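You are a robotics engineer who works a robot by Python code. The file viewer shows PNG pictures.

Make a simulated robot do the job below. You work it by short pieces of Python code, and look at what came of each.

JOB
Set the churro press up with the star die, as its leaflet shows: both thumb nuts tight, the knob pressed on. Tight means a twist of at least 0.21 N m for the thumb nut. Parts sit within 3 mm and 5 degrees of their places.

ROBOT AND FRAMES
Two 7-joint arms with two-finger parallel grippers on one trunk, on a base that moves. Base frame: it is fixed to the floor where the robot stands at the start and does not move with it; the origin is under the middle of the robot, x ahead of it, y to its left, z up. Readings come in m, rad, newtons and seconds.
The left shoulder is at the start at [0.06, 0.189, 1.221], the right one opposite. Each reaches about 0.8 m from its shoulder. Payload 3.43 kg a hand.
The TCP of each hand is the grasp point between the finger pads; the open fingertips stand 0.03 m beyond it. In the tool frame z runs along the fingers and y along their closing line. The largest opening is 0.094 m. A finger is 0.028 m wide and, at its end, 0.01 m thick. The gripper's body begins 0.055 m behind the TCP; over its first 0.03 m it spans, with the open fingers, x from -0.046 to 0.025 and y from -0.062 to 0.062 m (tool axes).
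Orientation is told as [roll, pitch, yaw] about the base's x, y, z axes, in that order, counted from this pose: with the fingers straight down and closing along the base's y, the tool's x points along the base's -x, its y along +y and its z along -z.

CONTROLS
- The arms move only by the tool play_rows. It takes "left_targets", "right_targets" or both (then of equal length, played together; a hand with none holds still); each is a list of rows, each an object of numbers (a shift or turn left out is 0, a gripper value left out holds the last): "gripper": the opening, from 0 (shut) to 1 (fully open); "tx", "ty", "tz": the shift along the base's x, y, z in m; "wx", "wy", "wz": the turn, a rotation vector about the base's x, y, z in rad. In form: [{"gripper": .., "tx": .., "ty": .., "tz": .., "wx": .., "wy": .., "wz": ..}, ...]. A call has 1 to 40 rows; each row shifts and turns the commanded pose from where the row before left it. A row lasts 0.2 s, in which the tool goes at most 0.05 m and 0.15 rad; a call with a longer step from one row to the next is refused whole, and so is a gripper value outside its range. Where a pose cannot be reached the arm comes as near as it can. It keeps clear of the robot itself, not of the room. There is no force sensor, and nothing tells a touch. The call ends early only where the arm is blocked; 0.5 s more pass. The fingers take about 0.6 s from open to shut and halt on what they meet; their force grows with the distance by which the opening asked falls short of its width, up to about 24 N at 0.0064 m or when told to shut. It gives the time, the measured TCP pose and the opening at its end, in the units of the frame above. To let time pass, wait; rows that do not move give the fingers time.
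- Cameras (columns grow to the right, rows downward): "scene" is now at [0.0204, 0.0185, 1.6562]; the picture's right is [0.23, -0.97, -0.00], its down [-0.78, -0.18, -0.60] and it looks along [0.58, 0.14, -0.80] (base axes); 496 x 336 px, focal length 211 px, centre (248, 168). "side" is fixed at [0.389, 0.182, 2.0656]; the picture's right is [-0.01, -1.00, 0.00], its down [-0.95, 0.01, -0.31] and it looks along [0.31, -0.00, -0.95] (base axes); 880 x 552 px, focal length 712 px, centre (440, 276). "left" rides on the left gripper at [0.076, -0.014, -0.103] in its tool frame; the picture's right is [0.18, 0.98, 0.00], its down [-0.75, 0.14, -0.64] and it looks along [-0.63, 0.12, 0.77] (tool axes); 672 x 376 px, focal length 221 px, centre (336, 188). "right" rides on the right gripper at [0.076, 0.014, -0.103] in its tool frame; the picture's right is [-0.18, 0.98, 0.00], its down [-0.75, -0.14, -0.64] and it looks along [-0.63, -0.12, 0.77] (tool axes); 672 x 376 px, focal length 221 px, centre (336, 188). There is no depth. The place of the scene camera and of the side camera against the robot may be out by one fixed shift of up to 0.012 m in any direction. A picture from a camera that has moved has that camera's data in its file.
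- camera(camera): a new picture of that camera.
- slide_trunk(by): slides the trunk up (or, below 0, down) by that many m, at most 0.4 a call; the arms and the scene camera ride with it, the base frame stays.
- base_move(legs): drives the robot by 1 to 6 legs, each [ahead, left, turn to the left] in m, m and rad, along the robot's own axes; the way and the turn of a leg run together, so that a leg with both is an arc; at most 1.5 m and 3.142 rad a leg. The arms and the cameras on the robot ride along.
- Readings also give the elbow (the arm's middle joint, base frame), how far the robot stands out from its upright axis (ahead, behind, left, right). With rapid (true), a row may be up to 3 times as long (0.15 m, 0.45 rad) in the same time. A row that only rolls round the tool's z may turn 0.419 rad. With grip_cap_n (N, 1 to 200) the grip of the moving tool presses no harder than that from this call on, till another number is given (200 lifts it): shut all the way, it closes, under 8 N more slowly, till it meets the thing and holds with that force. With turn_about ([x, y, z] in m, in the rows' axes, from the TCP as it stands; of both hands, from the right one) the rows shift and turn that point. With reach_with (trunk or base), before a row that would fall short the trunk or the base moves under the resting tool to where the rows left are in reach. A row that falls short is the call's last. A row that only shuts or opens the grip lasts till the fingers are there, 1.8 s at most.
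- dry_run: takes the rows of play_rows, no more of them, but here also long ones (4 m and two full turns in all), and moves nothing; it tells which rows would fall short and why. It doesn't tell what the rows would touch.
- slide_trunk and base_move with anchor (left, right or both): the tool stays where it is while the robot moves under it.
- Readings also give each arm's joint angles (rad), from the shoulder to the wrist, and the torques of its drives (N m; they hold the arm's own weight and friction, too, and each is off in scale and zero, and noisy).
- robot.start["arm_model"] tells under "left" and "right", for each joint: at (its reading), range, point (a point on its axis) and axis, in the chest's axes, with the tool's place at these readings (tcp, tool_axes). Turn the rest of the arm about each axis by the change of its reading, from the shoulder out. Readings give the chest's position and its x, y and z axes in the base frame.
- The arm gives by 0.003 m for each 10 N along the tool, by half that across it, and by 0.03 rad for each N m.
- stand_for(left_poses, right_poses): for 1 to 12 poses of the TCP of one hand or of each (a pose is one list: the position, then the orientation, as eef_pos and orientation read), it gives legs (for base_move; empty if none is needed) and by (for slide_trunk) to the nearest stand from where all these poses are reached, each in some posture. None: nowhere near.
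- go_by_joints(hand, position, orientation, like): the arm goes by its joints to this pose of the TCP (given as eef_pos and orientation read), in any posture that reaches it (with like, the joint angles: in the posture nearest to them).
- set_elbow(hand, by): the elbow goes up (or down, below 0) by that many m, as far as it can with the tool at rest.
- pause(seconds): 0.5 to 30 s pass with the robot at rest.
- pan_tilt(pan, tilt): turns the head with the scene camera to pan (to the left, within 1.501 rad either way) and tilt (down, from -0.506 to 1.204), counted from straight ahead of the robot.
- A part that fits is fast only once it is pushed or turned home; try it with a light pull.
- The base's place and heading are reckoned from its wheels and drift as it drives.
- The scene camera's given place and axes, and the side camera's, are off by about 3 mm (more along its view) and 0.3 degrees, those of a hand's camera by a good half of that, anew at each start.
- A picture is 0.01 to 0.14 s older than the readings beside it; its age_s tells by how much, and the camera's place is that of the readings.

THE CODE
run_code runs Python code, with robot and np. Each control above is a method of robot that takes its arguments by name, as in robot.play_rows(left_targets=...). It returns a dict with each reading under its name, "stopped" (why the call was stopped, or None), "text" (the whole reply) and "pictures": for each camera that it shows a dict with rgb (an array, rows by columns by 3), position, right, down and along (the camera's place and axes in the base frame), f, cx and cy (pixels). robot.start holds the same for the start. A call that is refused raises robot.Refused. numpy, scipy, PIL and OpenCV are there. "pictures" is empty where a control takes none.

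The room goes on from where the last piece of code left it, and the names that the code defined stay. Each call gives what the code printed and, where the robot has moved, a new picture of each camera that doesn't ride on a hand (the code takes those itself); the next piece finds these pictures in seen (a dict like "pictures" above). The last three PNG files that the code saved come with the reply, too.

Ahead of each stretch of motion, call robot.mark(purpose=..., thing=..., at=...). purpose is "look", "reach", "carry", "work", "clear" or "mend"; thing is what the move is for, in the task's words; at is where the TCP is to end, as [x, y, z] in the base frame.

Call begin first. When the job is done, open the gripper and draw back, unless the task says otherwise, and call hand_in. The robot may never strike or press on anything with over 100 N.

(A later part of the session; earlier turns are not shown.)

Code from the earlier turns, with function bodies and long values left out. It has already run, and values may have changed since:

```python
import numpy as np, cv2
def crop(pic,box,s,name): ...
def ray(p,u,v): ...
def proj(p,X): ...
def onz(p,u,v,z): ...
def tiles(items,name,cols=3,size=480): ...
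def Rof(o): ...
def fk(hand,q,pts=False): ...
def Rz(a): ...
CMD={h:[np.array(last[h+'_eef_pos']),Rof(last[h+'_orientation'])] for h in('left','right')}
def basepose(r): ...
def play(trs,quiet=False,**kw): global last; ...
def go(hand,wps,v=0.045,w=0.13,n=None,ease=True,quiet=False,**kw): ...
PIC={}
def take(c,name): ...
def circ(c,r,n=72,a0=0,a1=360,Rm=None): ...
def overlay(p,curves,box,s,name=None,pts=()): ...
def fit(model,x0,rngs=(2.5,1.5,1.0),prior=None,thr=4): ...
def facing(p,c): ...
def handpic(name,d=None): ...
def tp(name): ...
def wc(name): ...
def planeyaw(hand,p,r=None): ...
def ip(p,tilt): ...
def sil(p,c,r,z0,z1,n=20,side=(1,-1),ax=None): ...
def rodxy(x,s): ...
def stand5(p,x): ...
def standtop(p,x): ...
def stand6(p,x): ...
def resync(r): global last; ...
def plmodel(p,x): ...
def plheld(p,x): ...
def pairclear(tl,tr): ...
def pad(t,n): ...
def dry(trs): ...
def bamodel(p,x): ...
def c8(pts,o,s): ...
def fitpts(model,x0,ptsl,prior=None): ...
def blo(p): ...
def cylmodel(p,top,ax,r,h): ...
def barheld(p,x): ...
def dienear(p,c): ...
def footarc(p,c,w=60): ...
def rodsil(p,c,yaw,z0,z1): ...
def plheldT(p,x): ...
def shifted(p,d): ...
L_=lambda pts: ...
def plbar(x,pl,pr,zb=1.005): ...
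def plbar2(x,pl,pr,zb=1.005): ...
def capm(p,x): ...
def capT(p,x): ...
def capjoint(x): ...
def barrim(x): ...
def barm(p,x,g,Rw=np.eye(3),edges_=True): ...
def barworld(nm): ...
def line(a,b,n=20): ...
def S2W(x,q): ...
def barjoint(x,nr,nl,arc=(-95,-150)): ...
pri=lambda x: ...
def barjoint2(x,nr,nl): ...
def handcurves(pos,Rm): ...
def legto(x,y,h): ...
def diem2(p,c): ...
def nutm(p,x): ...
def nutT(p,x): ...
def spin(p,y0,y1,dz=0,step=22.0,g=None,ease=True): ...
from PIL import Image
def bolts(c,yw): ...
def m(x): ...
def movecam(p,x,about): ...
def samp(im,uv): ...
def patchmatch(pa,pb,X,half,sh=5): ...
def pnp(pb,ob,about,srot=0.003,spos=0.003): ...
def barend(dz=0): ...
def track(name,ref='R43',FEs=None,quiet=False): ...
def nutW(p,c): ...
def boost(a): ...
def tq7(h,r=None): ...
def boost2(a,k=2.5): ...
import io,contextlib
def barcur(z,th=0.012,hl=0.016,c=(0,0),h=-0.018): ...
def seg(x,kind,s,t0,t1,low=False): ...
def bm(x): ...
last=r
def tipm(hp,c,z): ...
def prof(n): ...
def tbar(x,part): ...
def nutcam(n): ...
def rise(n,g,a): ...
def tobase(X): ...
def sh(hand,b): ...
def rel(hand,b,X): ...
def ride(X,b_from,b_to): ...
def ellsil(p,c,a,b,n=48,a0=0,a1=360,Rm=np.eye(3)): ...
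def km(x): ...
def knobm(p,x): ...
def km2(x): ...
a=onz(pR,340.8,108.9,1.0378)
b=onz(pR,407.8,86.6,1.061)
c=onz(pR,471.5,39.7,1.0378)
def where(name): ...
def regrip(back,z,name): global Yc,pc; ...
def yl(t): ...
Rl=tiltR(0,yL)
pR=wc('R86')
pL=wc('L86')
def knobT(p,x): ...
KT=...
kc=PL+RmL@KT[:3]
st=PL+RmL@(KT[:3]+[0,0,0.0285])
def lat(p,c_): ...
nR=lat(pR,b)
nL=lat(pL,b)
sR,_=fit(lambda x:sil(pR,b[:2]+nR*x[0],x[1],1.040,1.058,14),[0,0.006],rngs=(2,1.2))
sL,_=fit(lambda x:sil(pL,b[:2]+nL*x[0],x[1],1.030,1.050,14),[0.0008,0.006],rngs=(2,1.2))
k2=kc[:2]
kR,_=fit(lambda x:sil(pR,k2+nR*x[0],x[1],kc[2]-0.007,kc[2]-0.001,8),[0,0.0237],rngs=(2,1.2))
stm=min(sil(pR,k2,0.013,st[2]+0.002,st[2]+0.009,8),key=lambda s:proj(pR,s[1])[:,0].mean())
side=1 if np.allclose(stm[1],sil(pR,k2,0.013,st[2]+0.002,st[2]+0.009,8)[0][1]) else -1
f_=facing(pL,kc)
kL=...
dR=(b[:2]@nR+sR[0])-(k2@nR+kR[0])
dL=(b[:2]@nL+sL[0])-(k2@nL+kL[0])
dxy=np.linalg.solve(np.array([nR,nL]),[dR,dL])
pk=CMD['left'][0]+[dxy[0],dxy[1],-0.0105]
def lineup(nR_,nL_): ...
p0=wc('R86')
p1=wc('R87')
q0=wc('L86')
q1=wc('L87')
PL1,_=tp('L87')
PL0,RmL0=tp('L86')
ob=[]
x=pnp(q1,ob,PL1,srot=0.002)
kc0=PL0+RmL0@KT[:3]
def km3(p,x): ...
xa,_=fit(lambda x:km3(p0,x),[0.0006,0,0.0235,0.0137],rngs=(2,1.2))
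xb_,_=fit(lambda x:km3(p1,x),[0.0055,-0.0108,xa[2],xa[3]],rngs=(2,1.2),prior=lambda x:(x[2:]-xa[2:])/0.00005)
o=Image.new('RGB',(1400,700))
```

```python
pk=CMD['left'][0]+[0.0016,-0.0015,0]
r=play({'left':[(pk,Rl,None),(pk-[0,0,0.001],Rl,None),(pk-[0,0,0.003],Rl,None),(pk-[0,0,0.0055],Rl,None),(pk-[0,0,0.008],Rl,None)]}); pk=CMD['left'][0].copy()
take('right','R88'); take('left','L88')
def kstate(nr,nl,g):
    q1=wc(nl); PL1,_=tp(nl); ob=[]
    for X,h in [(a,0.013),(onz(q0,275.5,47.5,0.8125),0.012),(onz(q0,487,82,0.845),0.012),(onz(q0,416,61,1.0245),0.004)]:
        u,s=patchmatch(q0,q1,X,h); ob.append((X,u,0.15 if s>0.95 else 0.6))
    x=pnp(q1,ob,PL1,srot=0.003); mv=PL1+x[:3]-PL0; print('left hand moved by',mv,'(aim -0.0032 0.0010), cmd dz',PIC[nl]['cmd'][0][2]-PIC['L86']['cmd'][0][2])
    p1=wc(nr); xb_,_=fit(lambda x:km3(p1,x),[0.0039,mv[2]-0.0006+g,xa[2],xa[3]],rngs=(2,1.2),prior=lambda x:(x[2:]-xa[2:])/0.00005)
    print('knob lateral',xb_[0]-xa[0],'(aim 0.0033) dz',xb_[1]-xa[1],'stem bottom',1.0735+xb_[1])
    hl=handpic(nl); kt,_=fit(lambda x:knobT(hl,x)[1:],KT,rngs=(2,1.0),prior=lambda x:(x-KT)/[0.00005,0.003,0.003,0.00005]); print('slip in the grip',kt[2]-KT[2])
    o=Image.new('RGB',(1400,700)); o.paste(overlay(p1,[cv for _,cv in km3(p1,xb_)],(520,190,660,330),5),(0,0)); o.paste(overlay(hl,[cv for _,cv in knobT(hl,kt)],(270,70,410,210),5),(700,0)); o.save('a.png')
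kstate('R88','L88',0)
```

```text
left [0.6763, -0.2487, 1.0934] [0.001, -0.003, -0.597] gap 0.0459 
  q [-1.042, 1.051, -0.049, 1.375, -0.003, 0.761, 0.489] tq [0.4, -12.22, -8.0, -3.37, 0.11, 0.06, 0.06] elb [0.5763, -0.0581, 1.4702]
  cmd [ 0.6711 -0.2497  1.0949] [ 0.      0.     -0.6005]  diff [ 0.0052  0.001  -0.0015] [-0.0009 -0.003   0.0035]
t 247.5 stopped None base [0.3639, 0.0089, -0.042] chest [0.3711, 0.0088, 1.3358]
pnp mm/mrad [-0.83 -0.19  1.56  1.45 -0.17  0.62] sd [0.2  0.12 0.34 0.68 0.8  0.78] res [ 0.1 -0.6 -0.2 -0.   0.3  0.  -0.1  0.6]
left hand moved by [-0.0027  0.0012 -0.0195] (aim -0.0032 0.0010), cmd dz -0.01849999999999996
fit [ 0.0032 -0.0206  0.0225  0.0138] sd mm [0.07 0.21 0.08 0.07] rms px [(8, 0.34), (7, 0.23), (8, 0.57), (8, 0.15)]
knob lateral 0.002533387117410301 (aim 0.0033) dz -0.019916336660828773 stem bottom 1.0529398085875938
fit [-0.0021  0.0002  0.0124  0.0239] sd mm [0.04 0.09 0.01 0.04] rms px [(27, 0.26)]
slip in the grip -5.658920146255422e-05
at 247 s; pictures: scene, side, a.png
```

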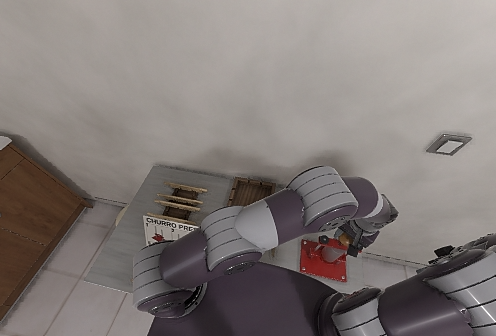

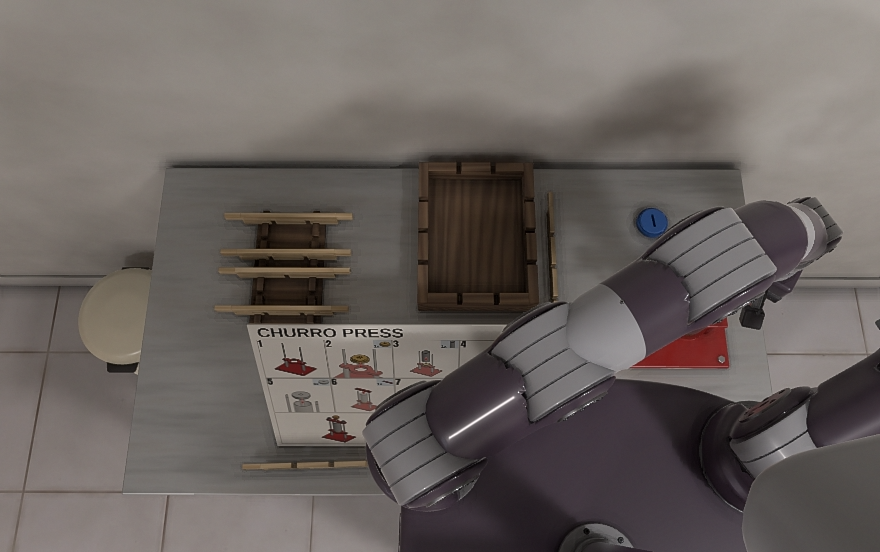

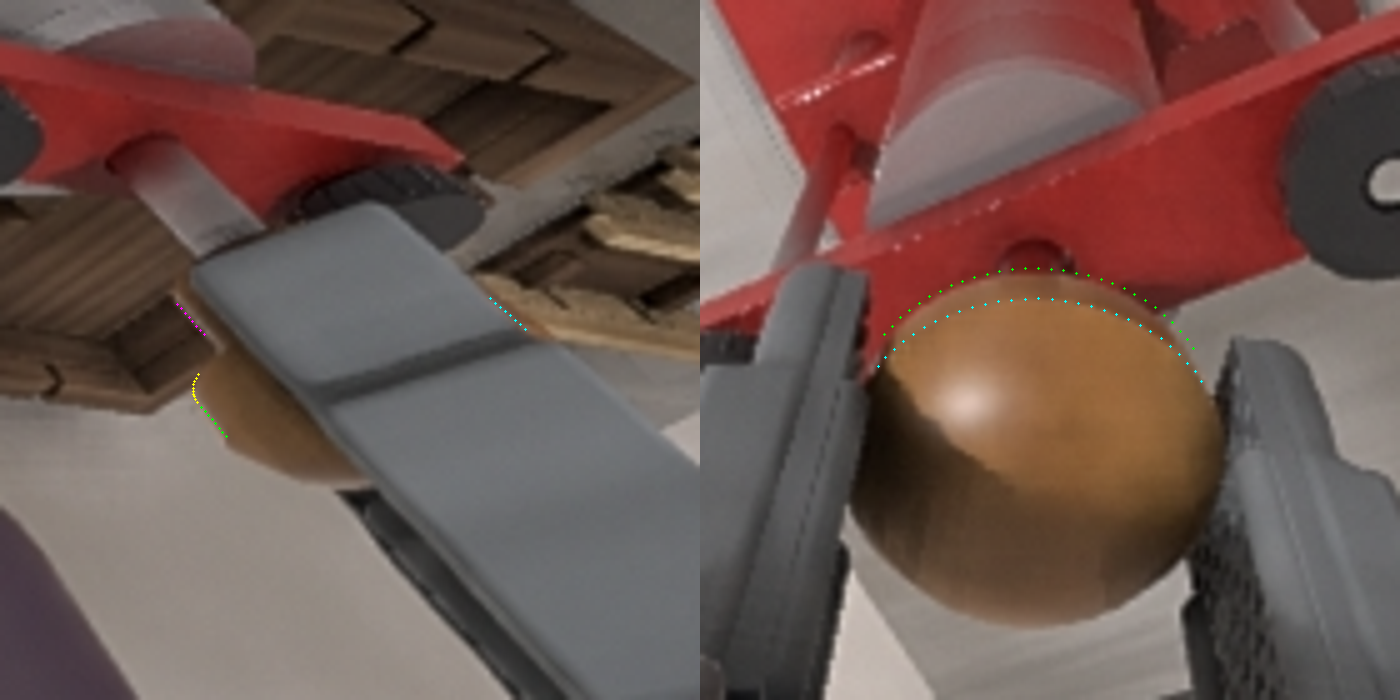

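```python
robot.mark(purpose='work',thing='knob',at=[0.676,-0.249,1.08])
r=go('left',[(pk-[0,0,0.012],Rl)],v=0.004,ease=False); pk=CMD['left'][0].copy()
take('right','R89'); take('left','L89'); kstate('R89','L89',0)
def force(hand,r,r0):
    """rough force at the TCP from the drives' torques, against an unloaded reading nearby"""
    b_,c_=basepose(r); q=np.array(r[hand+'_joint angles']); J=np.zeros((3,7))
    for i in range(7):
        dq=np.zeros(7); dq[i]=1e-5; J[:,i]=(fk(hand,q+dq)[0]-fk(hand,q)[0])/1e-5
    dt=tq7(hand,r)-tq7(hand,r0); F=np.linalg.lstsq(J.T,dt,rcond=None)[0]; return Rz(b_[2])@F
print('force on the knob',np.round(force('left',r,PIC['L88']['r']),1))
```

```text
left [0.6756, -0.2496, 1.0846] [0.002, -0.003, -0.596] gap 0.0459 
  q [-1.044, 1.072, -0.045, 1.358, -0.005, 0.754, 0.49] tq [-0.52, -9.24, -6.59, -2.93, 0.29, -0.24, 0.1] elb [0.5762, -0.0589, 1.4646]
  cmd [ 0.6711 -0.2497  1.0829] [ 0.      0.     -0.6005]  diff [0.0045 0.0001 0.0017] [-0.     -0.0036  0.0045]
t 248.6 stopped None base [0.3639, 0.009, -0.042] chest [0.3706, 0.0092, 1.3351]
pnp mm/mrad [-0.68  0.08  2.53  1.63 -2.17 -0.24] sd [0.24 0.12 0.35 0.71 0.96 0.78] res [-0.1 -1.7 -0.3  0.   0.4  0.2  0.   1.1]
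left hand moved by [-0.0033  0.0006 -0.0274] (aim -0.0032 0.0010), cmd dz -0.03049999999999997
fit [ 0.0031 -0.0276  0.0237  0.0138] sd mm [0.1  0.19 0.1  0.05] rms px [(8, 0.52), (4, 0.24), (10, 0.06), (6, 0.95)]
knob lateral 0.0024824562114794495 (aim 0.0033) dz -0.02698273921126508 stem bottom 1.0458734060371575
fit [-0.0021  0.0002  0.0123  0.0239] sd mm [0.05 0.09 0.19 0.05] rms px [(25, 0.2)]
slip in the grip -0.0001449993933046248
force on the knob [-0.4 -3.1 -6.8]
at 249 s; pictures: scene, side, a.png
```

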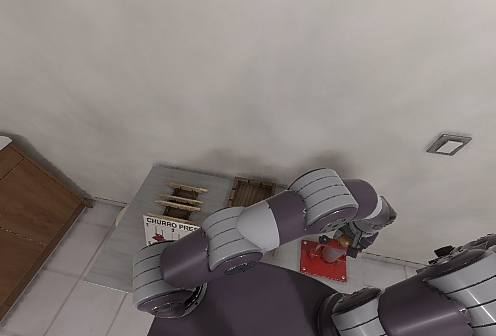

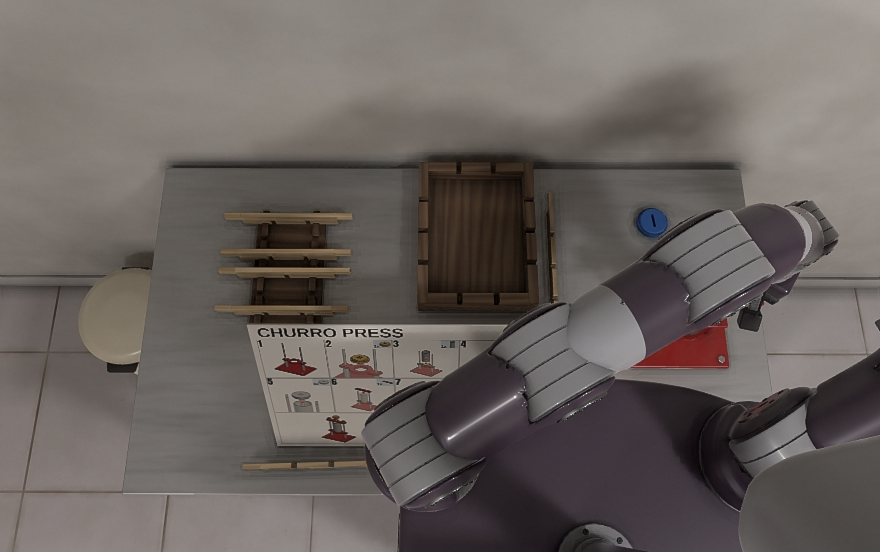

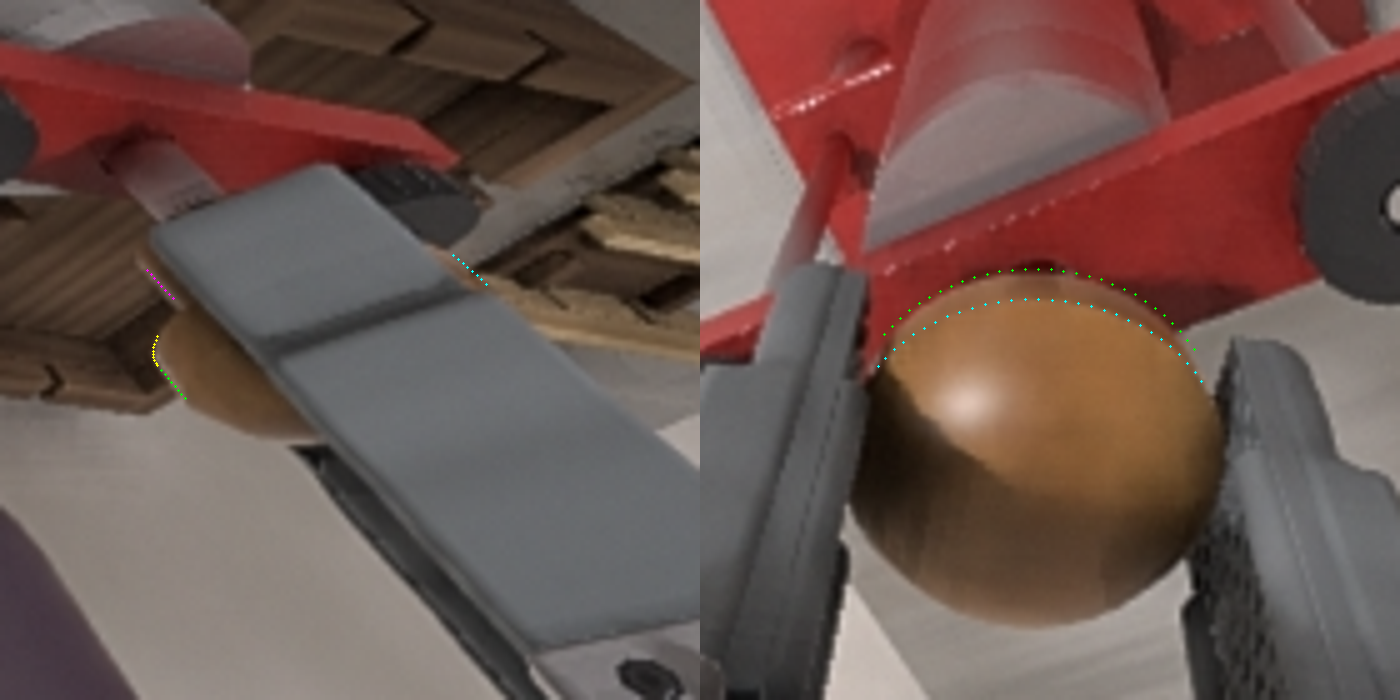

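```python
r=go('left',[(pk-[0,0,0.007],Rl)],v=0.0024,ease=False); pk=CMD['left'][0].copy()
take('right','R90'); take('left','L90'); kstate('R90','L90',0)
print('force on the knob',np.round(force('left',r,PIC['L88']['r']),1))
```

```text
left [0.6758, -0.2499, 1.0845] [0.001, -0.008, -0.595] gap 0.0459 
  q [-1.044, 1.075, -0.045, 1.353, -0.009, 0.752, 0.494] tq [-1.36, -5.16, -3.02, -1.09, 0.67, -0.69, 0.09] elb [0.5762, -0.0589, 1.4646]
  cmd [ 0.6711 -0.2497  1.0759] [ 0.      0.     -0.6005]  diff [ 0.0047 -0.0002  0.0086] [-0.0037 -0.0072  0.0055]
t 249.4 stopped None base [0.3639, 0.009, -0.042] chest [0.3696, 0.0105, 1.335]
pnp mm/mrad [-0.57  0.21  2.14  2.21 -1.7  -1.88] sd [0.2  0.11 0.33 0.67 0.82 0.79] res [ 0.1 -0.7 -0.2 -0.1  0.3  0.3 -0.1  0.5]
left hand moved by [-0.003   0.0004 -0.0279] (aim -0.0032 0.0010), cmd dz -0.03749999999999987
fit [ 0.0035 -0.0277  0.0234  0.0138] sd mm [0.2  0.2  0.2  0.05] rms px [(8, 0.47), (5, 0.87), (10, 0.15), (4, 0.81)]
knob lateral 0.002849386039771199 (aim 0.0033) dz -0.027037217114580337 stem bottom 1.0458189281338421
fit [-0.0021  0.0002  0.0122  0.0239] sd mm [0.05 0.1  0.2  0.05] rms px [(27, 0.27)]
slip in the grip -0.0002873975638334643
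force on the knob [ -1.7  -4.2 -15.7]
at 249 s; pictures: scene, side, a.png
```

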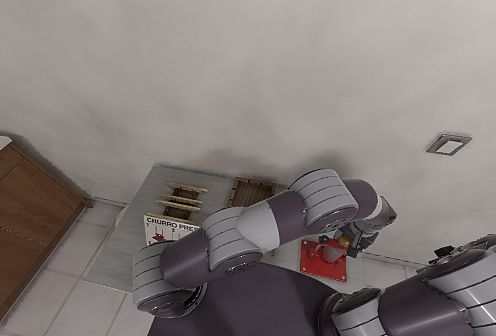

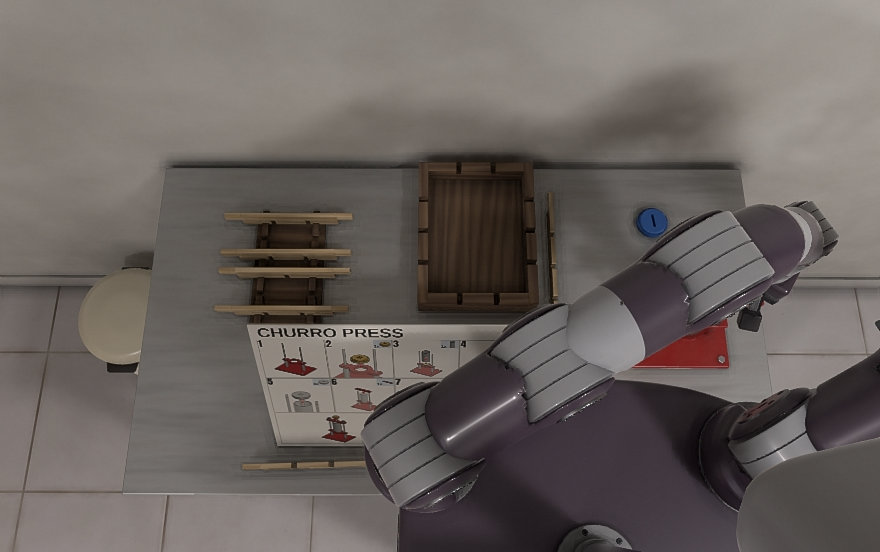

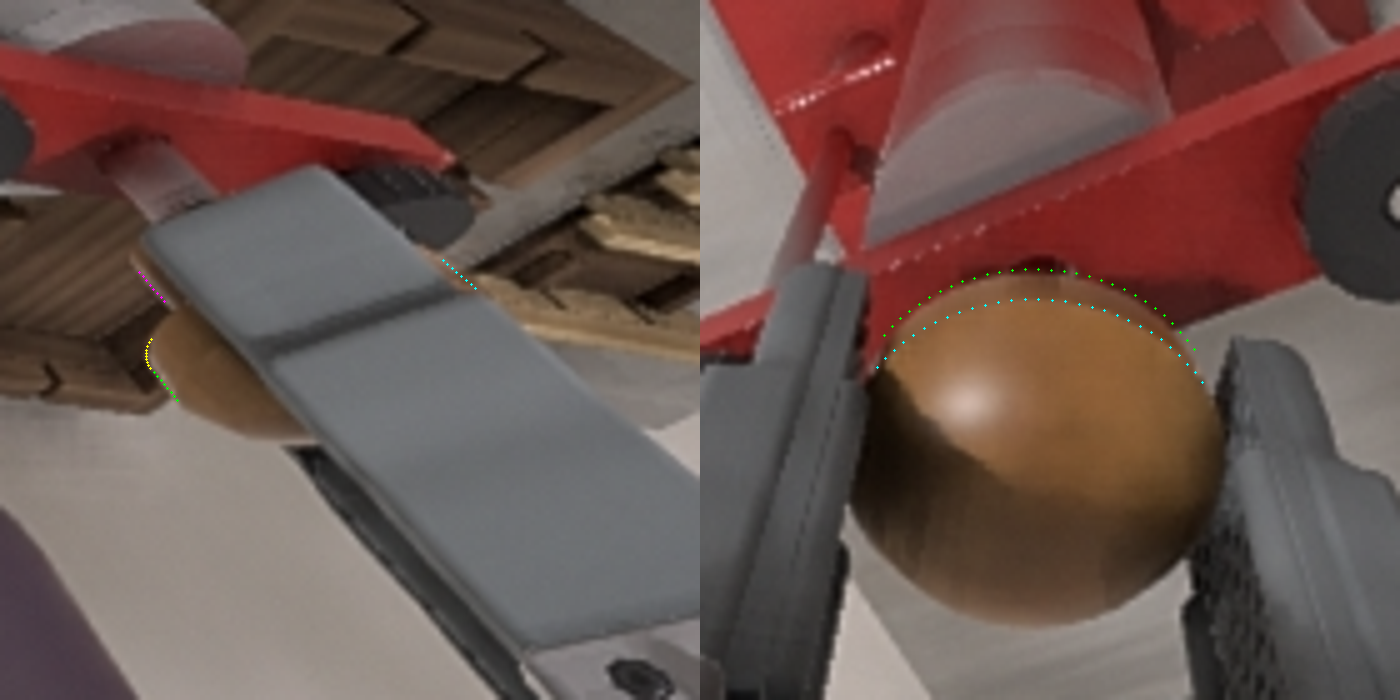

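```python
r=go('left',[(pk-[0,0,0.010],Rl)],v=0.0034,ease=False); pk=CMD['left'][0].copy()
take('right','R91'); take('left','L91'); kstate('R91','L91',0)
print('force on the knob',np.round(force('left',r,PIC['L88']['r']),1))
```

```text
left [0.6747, -0.2496, 1.0797] [-0.002, -0.013, -0.594] gap 0.0461 
  q [-1.044, 1.084, -0.04, 1.349, -0.009, 0.735, 0.496] tq [-2.03, -2.9, -0.25, 0.9, 1.12, -0.41, 0.05] elb [0.5751, -0.0645, 1.4597]
  cmd [ 0.6711 -0.2497  1.0659] [ 0.      0.     -0.6005]  diff [0.0036 0.0001 0.0138] [-0.009  -0.0096  0.0065]
t 250.2 stopped None base [0.3639, 0.0089, -0.042] chest [0.3695, 0.0106, 1.3349]
pnp mm/mrad [ 1.13 -0.1   0.28  2.23 -0.14 -1.17] sd [0.35 0.19 0.53 1.32 1.6  1.82] res [-0.3 -0.4 -0.  -0.1  0.6  0.2  0.3  0.4]
left hand moved by [-0.0024  0.0004 -0.0345] (aim -0.0032 0.0010), cmd dz -0.047499999999999876
fit [ 0.0033 -0.0335  0.0231  0.0138] sd mm [0.11 0.28 0.05 0.05] rms px [(4, 0.3), (5, 0.58), (3, 0.33), (6, 0.39)]
knob lateral 0.002680274948712838 (aim 0.0033) dz -0.03281621887947361 stem bottom 1.0400399263689488
fit [-0.0021  0.0002  0.0139  0.0239] sd mm [0.05 0.1  0.3  0.1 ] rms px [(30, 0.28)]
slip in the grip 0.0014058812151933747
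force on the knob [ -4.5  -2.1 -19.2]
at 250 s; pictures: scene, side, a.png
```

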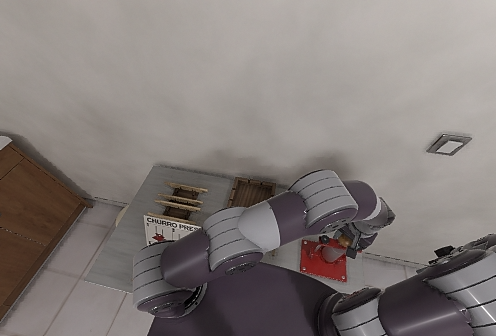

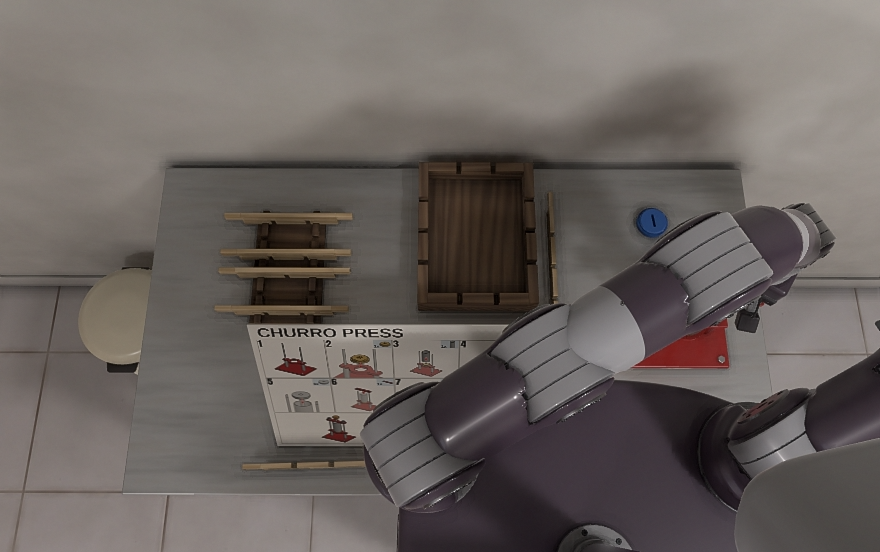

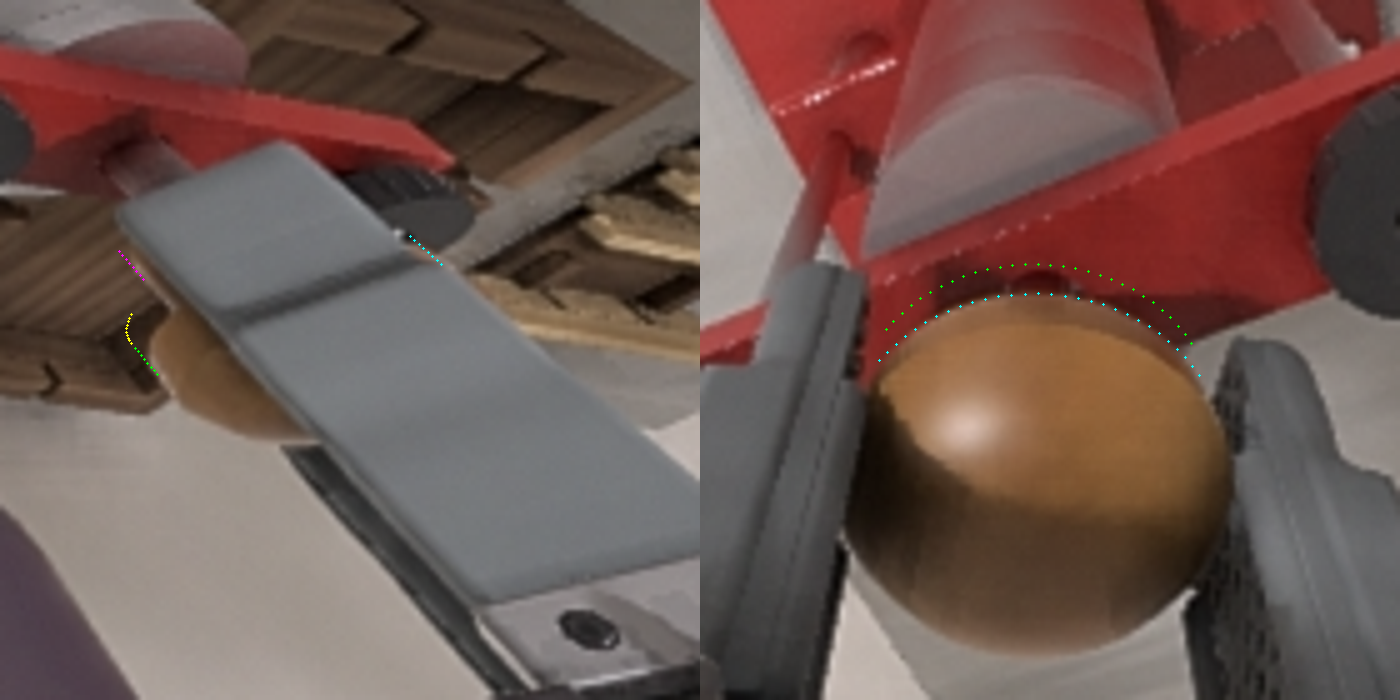

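```python
pk0=pk.copy(); G60=0.060/0.094
ptop=np.r_[pk[:2]+[0.0015,-0.001],1.1215]
tr=[(pk0+[0,0,0.008],Rl,None),(pk0+[0,0,0.014],Rl,None),(pk0+[0,0,0.014],Rl,G60),(pk0+[0,0,0.034],Rl,None),(ptop,Rl,None),(ptop,Rl,0.0)]
assert dry({'left':tr})
r=play({'left':tr}); pk=CMD['left'][0].copy()
take('right','R92'); take('left','L92')
pR=wc('R92')
k=np.r_[b[:2]+nR*0.0006,1.0459]
overlay(pR,[circ(k,0.0137,30),circ(k+[0,0,0.0205],0.0232,40),circ(k+[0,0,0.0285],0.0232,40),line(k+[0,0,0.03],k+[0,0,0.045],4),circ(a,0.003,12),circ(c,0.003,12)],(490,190,672,330),7,'a.png')
crop(PIC['L92'],(260,60,430,215),6,'b.png')
```

```text
every row is in reach
left [0.6759, -0.2496, 1.1215] [0.003, -0.001, -0.596] gap 0.0 
  q [-1.042, 1.0, -0.056, 1.377, -0.005, 0.82, 0.49] tq [0.3, -11.27, -8.11, -3.76, 0.08, 0.16, 0.07] elb [0.5719, -0.0512, 1.4869]
  cmd [ 0.6726 -0.2507  1.1215] [ 0.      0.     -0.6005]  diff [0.0033 0.0011 0.    ] [ 0.0019 -0.0025  0.0045]
t 252.5 stopped None base [0.3639, 0.009, -0.042] chest [0.3706, 0.0086, 1.336]
at 253 s; pictures: scene, side, a.png, b.png
```

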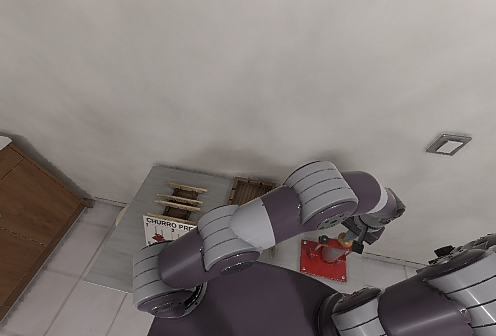

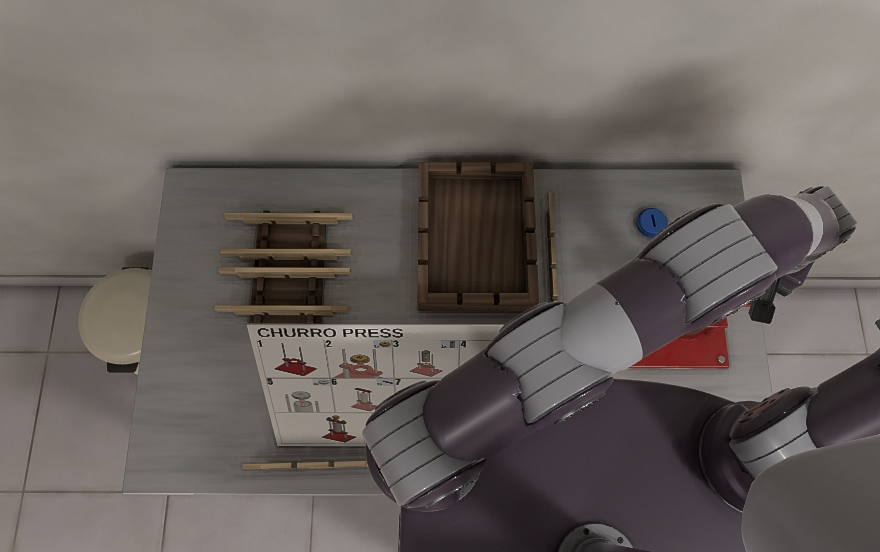

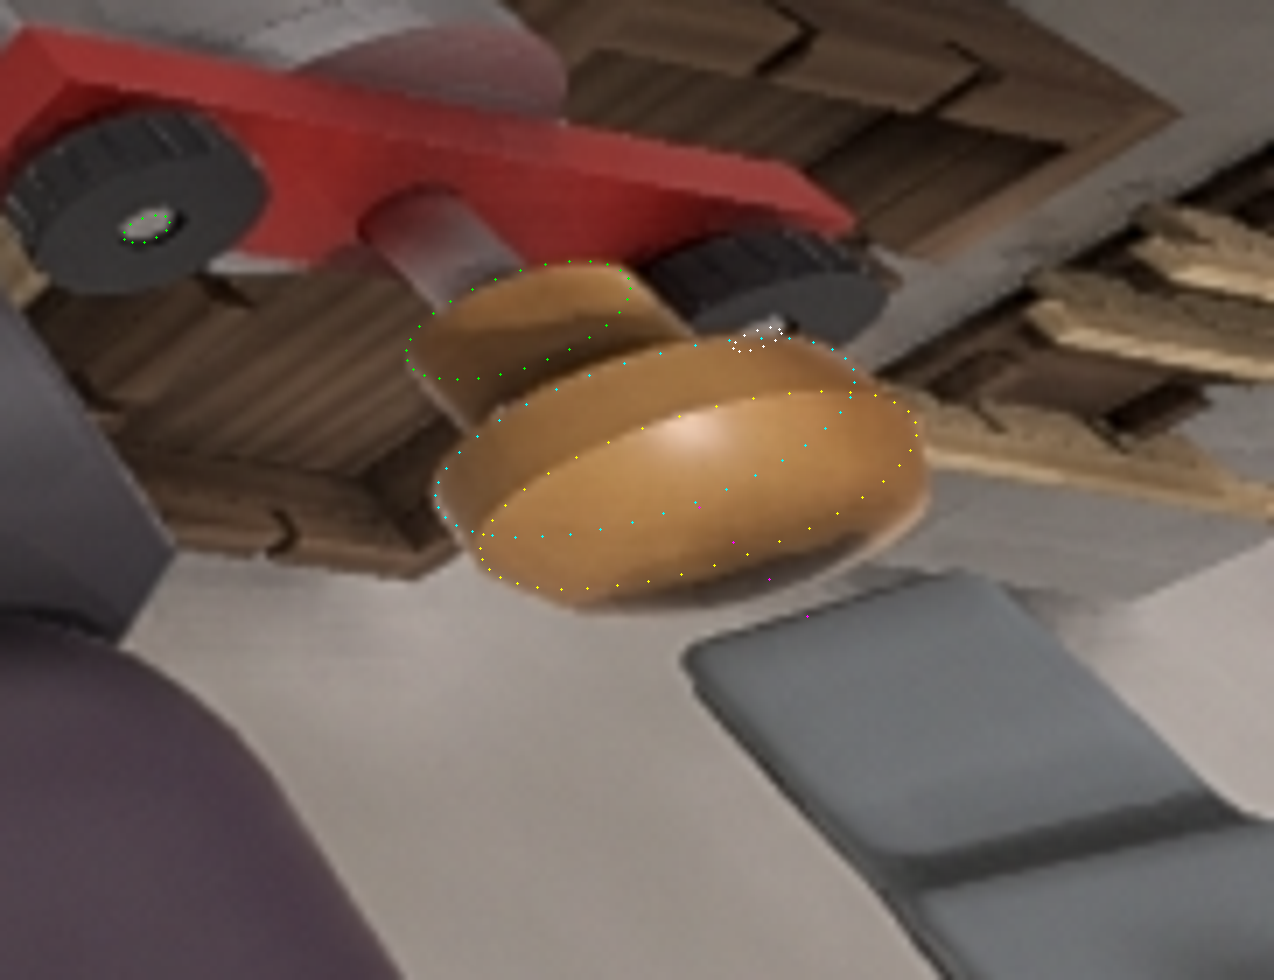

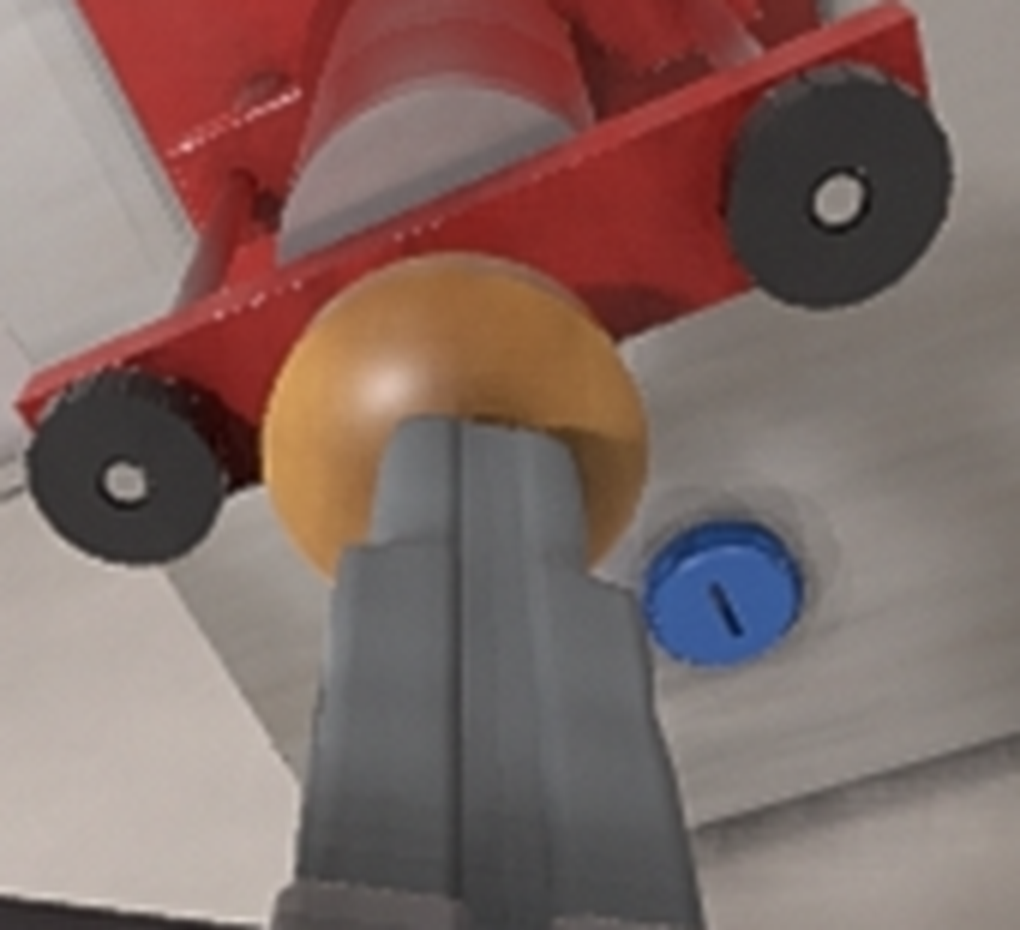

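```python
def kfull(p,x):
    k=np.r_[b[:2]+nR*x[0],x[1]]; f=facing(p,k)
    return [(p,circ(k,0.0137,24,f-75,f+75)),(p,circ(k+[0,0,0.0205],0.0234,24,f-50,f+50)),(p,circ(k+[0,0,0.0285],0.0234,24,f-50,f+50))]
def kz(n,g=1.0459):
    p=wc(n); ob=[]
    for X,h in[(c,0.008),(onz(p0,438.5,92,0.8125),0.012),(onz(p0,522,114,0.8125),0.012),(onz(p0,408.5,150,0.8125),0.012)]:
        u,s=patchmatch(p0,p,X,h); ob.append((X,u,0.15))
    with contextlib.redirect_stdout(io.StringIO()): x=pnp(p,ob,tp(n)[0])
    p=movecam(p,x,tp(n)[0]); x,_=fit(lambda x:kfull(p,x),[0.0006,g],rngs=(2.5,1.5,1))
    overlay(p,[cv for _,cv in kfull(p,x)],(490,190,672,330),7,'a.png'); return x
k92=kz('R92')
robot.mark(purpose='work',thing='knob',at=[0.676,-0.25,1.111])
r=play({'left':[(np.r_[pk[:2],z],Rl,None) for z in (1.117,1.113,1.107,1.100,1.093,1.087)]}); pk=CMD['left'][0].copy()
take('right','R93'); take('left','L93')
print('force',np.round(force('left',r,PIC['L92']['r']),1)); k93=kz('R93')
```

```text
fit [0.0004 1.0461] sd mm [0.01 0.05] rms px [(21, 0.45), (21, 0.61), (24, 0.15)]
STOPPED time_s: 254.4
left_eef_pos: [0.6798, -0.2556, 1.1136]
left_orientation: [-0.005, -0.013, -0.596]
left_finger_gap: 0.0
left_joint angles: [-1.04, 1.021, -0.049, 1.347, -0.002, 0.805, 0.485]
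left_joint torques: [0.56, -9.37, -6.25, -2.45, 0.08, -0.01, 0.04]
left_elbow: [0.5708, -0.0545, 1.4792]
right_eef_pos: [0.6237, -0.5016, 1.0826]
right_orientation: [0.01, 0.0, 0.395]
right_finger_gap: 0.045
right_joint angles: [0.972, 0.733, 0.127, 1.92, 0.0, 0.367, -1.405]
right_joint torques: [-0.49, -14.92, -7.91, -2.94, -0.04, -0.07, -0.05]
right_elbow: [0.5529, -0.3903, 1.5291]
left joints allow a turn about the tool's z of: [3.491, -2.443]
trunk travel left (down, up): [-0.909, 0.081]
robot x, y, heading: [0.364, 0.0087, -0.042]
stands out: [0.369, 0.256, 0.276, 0.557]
chest position: [0.3706, 0.0075, 1.3352]
chest axes: [[0.9992, -0.0396, -0.0007], [0.0396, 0.9992, 0.0029], [0.0006, -0.0029, 1.0]]
head pan, tilt: [0.229, 0.927]
stopped in row 6 (left hand): the arm was blocked; the commanded pose is now the measured one
left [0.6798, -0.2556, 1.1136] [-0.005, -0.013, -0.596] gap 0.0 
  q [-1.04, 1.021, -0.049, 1.347, -0.002, 0.805, 0.485] tq [0.56, -9.37, -6.25, -2.45, 0.08, -0.01, 0.04] elb [0.5708, -0.0545, 1.4792]
  cmd [ 0.6726 -0.2507  1.087 ] [ 0.      0.     -0.6005]  diff [ 0.0072 -0.0049  0.0266] [-0.0115 -0.0079  0.0045]
t 254.4 stopped stopped in row 6 (left hand): the arm was blocked; the commanded pose is now the measured one base [0.364, 0.0087, -0.042] chest [0.3706, 0.0075, 1.3352]
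force [ 0.   0.9 -3.8]
fit [-0.0002  1.0465] sd mm [0.12 0.05] rms px [(22, 0.44), (18, 0.67), (24, 0.12)]
at 255 s; pictures: scene, side, a.png
```

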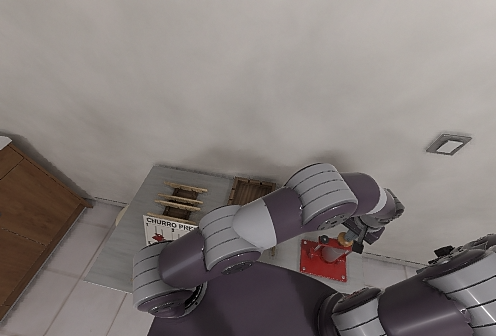

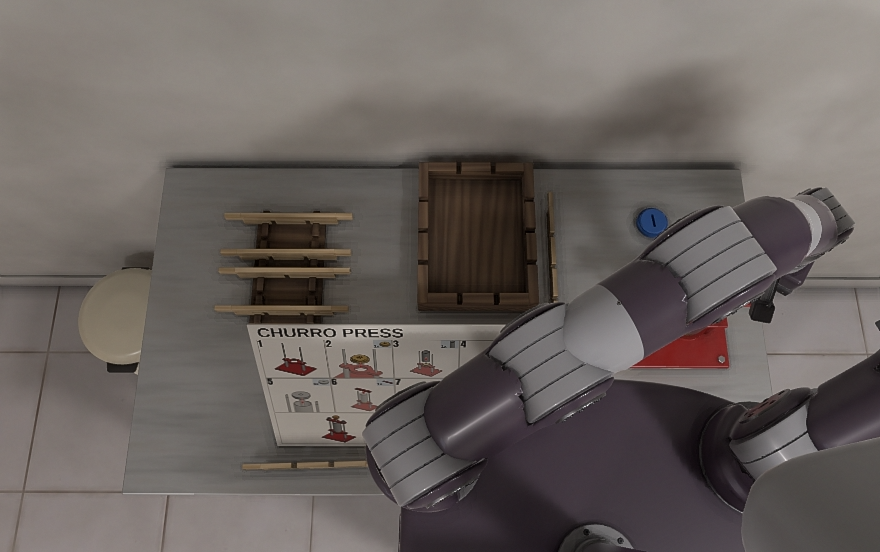

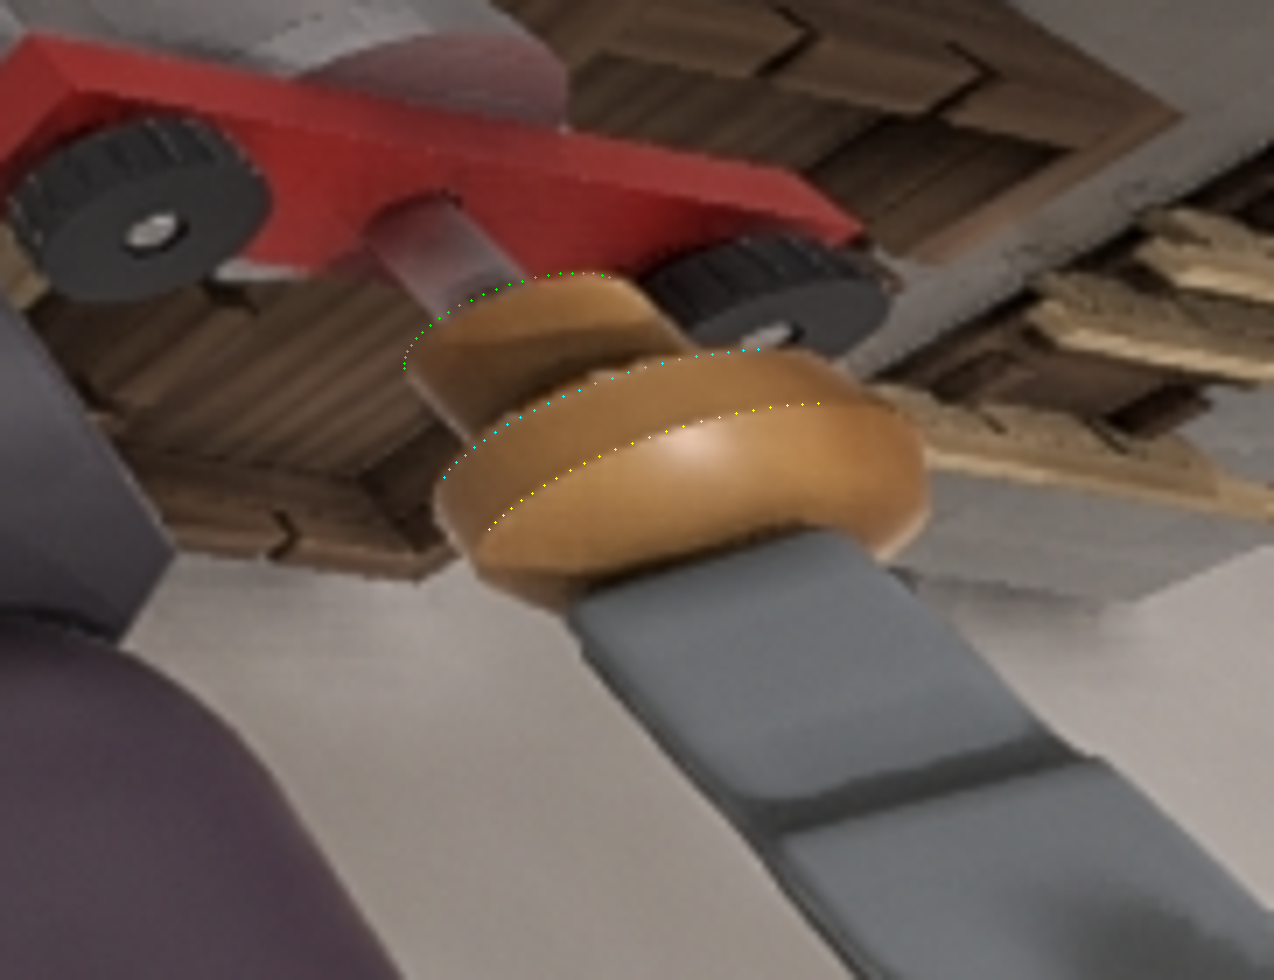

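```python
r=last; CMD['left']=[np.array(r['left_eef_pos']),Rof(r['left_orientation'])]
pD=PIC['D84'] if 'D84' in PIC else PIC['D83']
# leaflet plane through its bottom and top edges
def onleaf(p,u,v):
    o,d=ray(p,u,v); A=np.array([0.49,0.2,0.8005]); n=np.cross([0,1,0],[0.155,0,0.2575]); return o+d*((A-o)@n)/(d@n)
Xf=onleaf(pD,338,427); print(Xf)
cands=[]
for n,pp in PIC.items():
    if 'cam' not in pp: continue
    try: q=wc(n) if pp['cam'] in CMD else pp
    except Exception: continue
    dd=Xf-q['position']
    if dd@q['along']<=0.02: continue
    u=proj(q,Xf); H,W=pp['rgb'].shape[:2]
    if not(5<u[0]<W-5 and 5<u[1]<H-5) or dd@np.array([0.857,0,-0.516])<0: continue
    sc=np.linalg.norm(proj(q,Xf+0.01*np.array([0.516,0,0.857]))-u); cands.append((sc,n,u))
cands.sort(key=lambda t:-t[0]); print([(n,round(s,1)) for s,n,u in cands[:14]])
tiles([(PIC[n]['rgb'],u,s*5) for s,n,u in cands[:8]]+[(pD['rgb'],(338,427),20)],'a.png',3,450)
```

```text
[0.5229 0.3508 0.8552]
[('L74', np.float64(5.6)), ('R80', np.float64(5.5)), ('R70', np.float64(4.6)), ('R0', np.float64(4.5)), ('L0', np.float64(4.0)), ('L40', np.float64(3.9)), ('L39', np.float64(3.9)), ('L69', np.float64(3.9)), ('D43', np.float64(3.8)), ('D64', np.float64(3.8)), ('D66', np.float64(3.8)), ('D68', np.float64(3.8)), ('D69', np.float64(3.8)), ('D70', np.float64(3.8))]
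at 255 s; pictures: a.png
```

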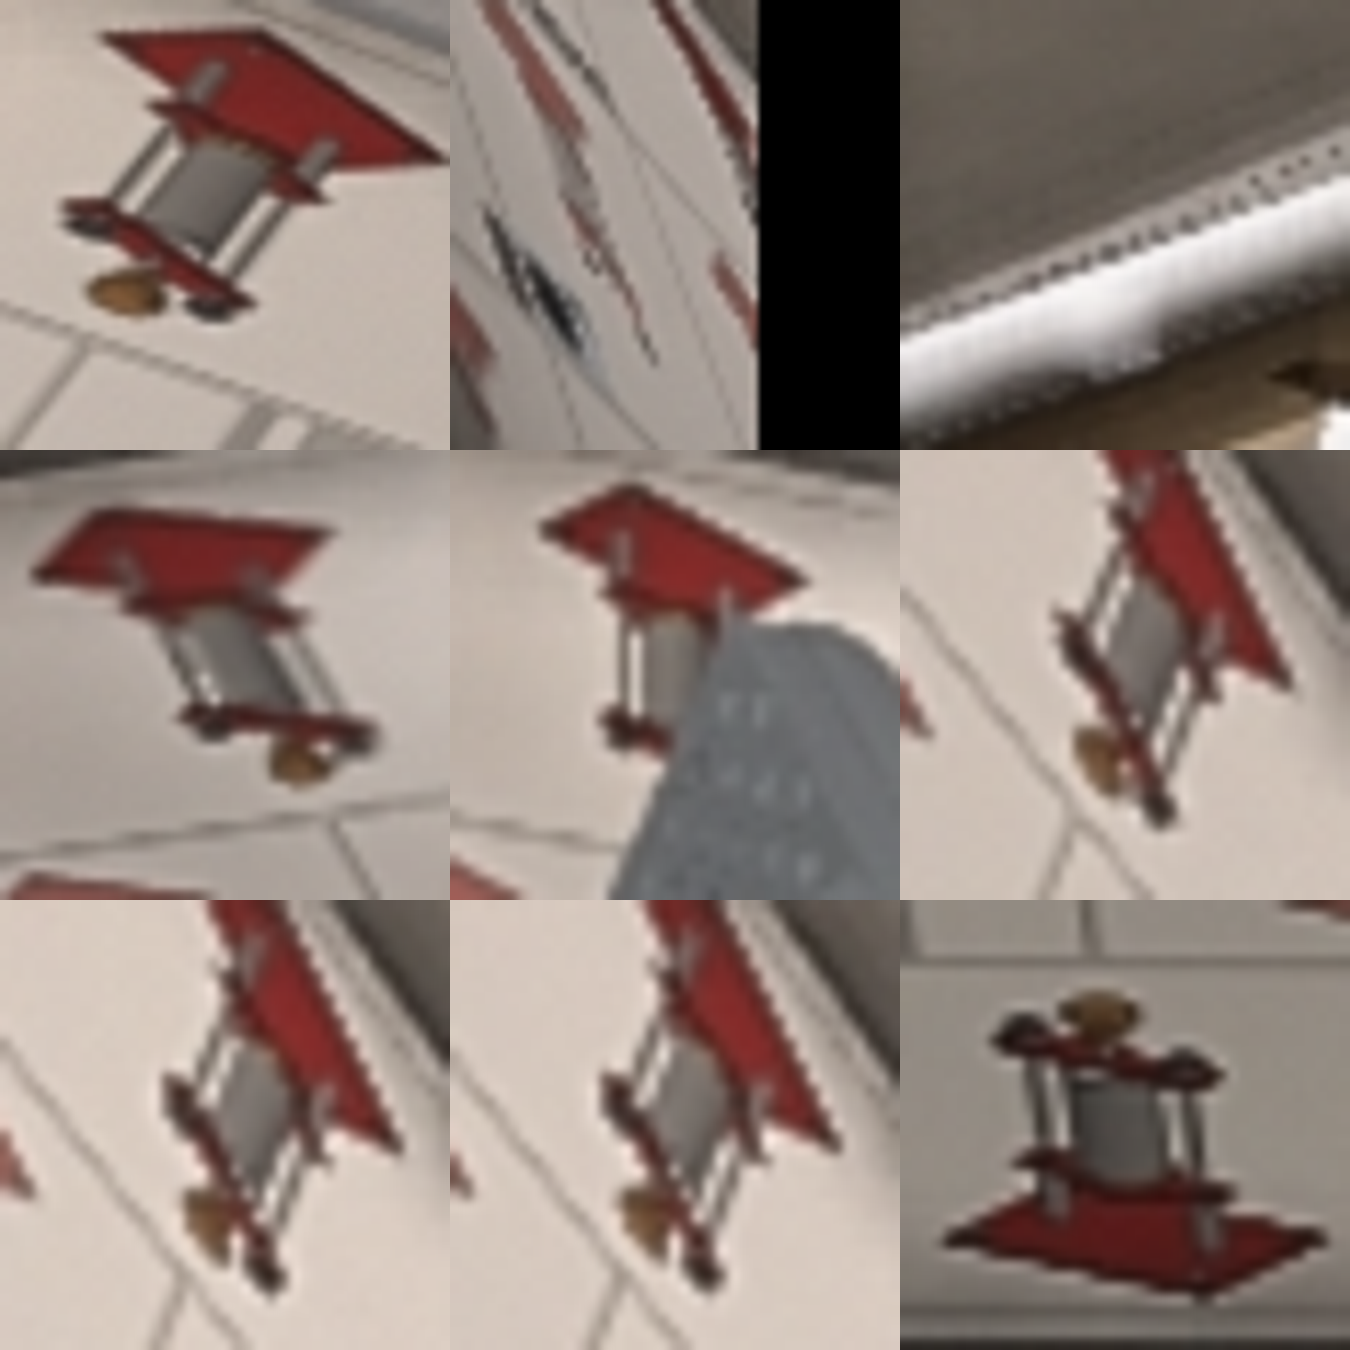

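```python
from scipy.spatial import ConvexHull
from scipy.ndimage import gaussian_filter
def cyl(r_,z0,z1,y=0): return np.vstack([circ([0,y,z0],r_,24),circ([0,y,z1],r_,24)])
def box(hx,hy,z0,z1): return np.array([[sx*hx,sy*hy,z] for sx in(1,-1) for sy in(1,-1) for z in(z0,z1)])
# real plate size and ring height from the hand pictures
q=wc('R86'); cs=[onz(q,*u,0.8075) for u in[(432.5,79.5),(533,106),(401,155)]]; print(np.round(cs,4),np.linalg.norm(cs[0]-cs[1]),np.linalg.norm(cs[0]-cs[2]))
def parts(zk,g):
    hx,hy,zr=g
    dome=np.vstack([circ([0,0,zk+0.0285+h],rr,24) for h,rr in((0,0.0234),(0.005,0.019),(0.0085,0.011),(0.010,0.002))]+[circ([0,0,zk+0.0205],0.0234,24)])
    return [(box(hx,hy,0.8005,0.8075),0),(cyl(0.008,0.8075,zr,0.056),1),(cyl(0.008,0.8075,zr,-0.056),1),(box(0.012,0.068,zr,zr+0.008),0),(cyl(0.036,zr,zr+0.008),0),
            (cyl(0.004,zr+0.008,1.0125,0.056),1),(cyl(0.004,zr+0.008,1.0125,-0.056),1),(cyl(0.027,zr+0.012,1.0125),1),(box(0.014,0.072,1.0125,1.0245),0),
            (cyl(0.015,1.029,1.038,0.056),2),(cyl(0.015,1.029,1.038,-0.056),2),(cyl(0.006,1.0245,zk),1),(cyl(0.0137,zk,zk+0.0205),3),(dome,3)]
SS=6
def render(az,el,M,zk,g,shape,sig,D):
    r_=np.array([np.sin(az),-np.cos(az),0]); f=np.array([np.cos(az)*np.cos(el),np.sin(az)*np.cos(el),-np.sin(el)]); up=np.cross(r_,f)
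    lay=np.zeros((4,shape[0]*SS,shape[1]*SS),np.float32)
    for pts,k in parts(zk,g):
        X=pts-[0,0,0.93]; w=1/(1+(X@f)*D); uv=np.stack([X@r_*w,X@up*w,np.ones(len(X))],1)@M.T*SS-0.5
        m=np.zeros(lay.shape[1:],np.uint8); cv2.fillConvexPoly(m,np.round(cv2.convexHull(uv.astype(np.float32))*16).astype(np.int32),255,cv2.LINE_AA,4); m=m.astype(np.float32)/255
        lay*=1-m; lay[k]+=m
    return np.stack([cv2.GaussianBlur(l,(0,0),sig*SS).reshape(shape[0],SS,shape[1],SS).mean((1,3)) for l in lay],-1)
data=[]
for n,H in [('L74',28),('R0',22),('L39',22),('D83',20)]:
    pp=PIC[n]; q=wc(n) if pp['cam'] in CMD else pp; u=proj(q,Xf) if n!='D83' else np.array([338,427.]); u0=np.round(u).astype(int)-H
    J=np.stack([(proj(q,Xf+0.01*np.array(d_))-proj(q,Xf))/0.01 for d_ in([0,-1,0],[0.516,0,0.857])],1)
    data.append((n,pp['rgb'][u0[1]:u0[1]+2*H,u0[0]:u0[0]+2*H].astype(float),J,u-u0))
ims=[]
for n,im,J,u in data:
    M=np.c_[J*0.215,u+J@[0,0.001]]; L_=render(np.radians(-30),np.radians(32),M,1.046,(0.066,0.092,0.875),im.shape[:2],0.5,0)
    syn=np.clip(np.array([200,190,180])*(1-L_.sum(-1,keepdims=True))+L_@np.array([[130,35,35],[110,110,110],[50,50,50],[130,95,45]]),0,255)
    ims.append((im.astype(np.uint8),syn.astype(np.uint8)))
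o=Image.new('RGB',(1400,700))
for i,(x_,y_) in enumerate(ims): o.paste(Image.fromarray(x_).resize((350,350),Image.BICUBIC),(i*350,0)); o.paste(Image.fromarray(y_).resize((350,350),Image.BICUBIC),(i*350,350))
o.save('a.png')
```

```text
[[ 0.6045 -0.3452  0.8075]
 [ 0.607  -0.156   0.8075]
 [ 0.7449 -0.3396  0.8075]] 0.18924910621916435 0.14049007469673697
at 255 s; pictures: a.png
```

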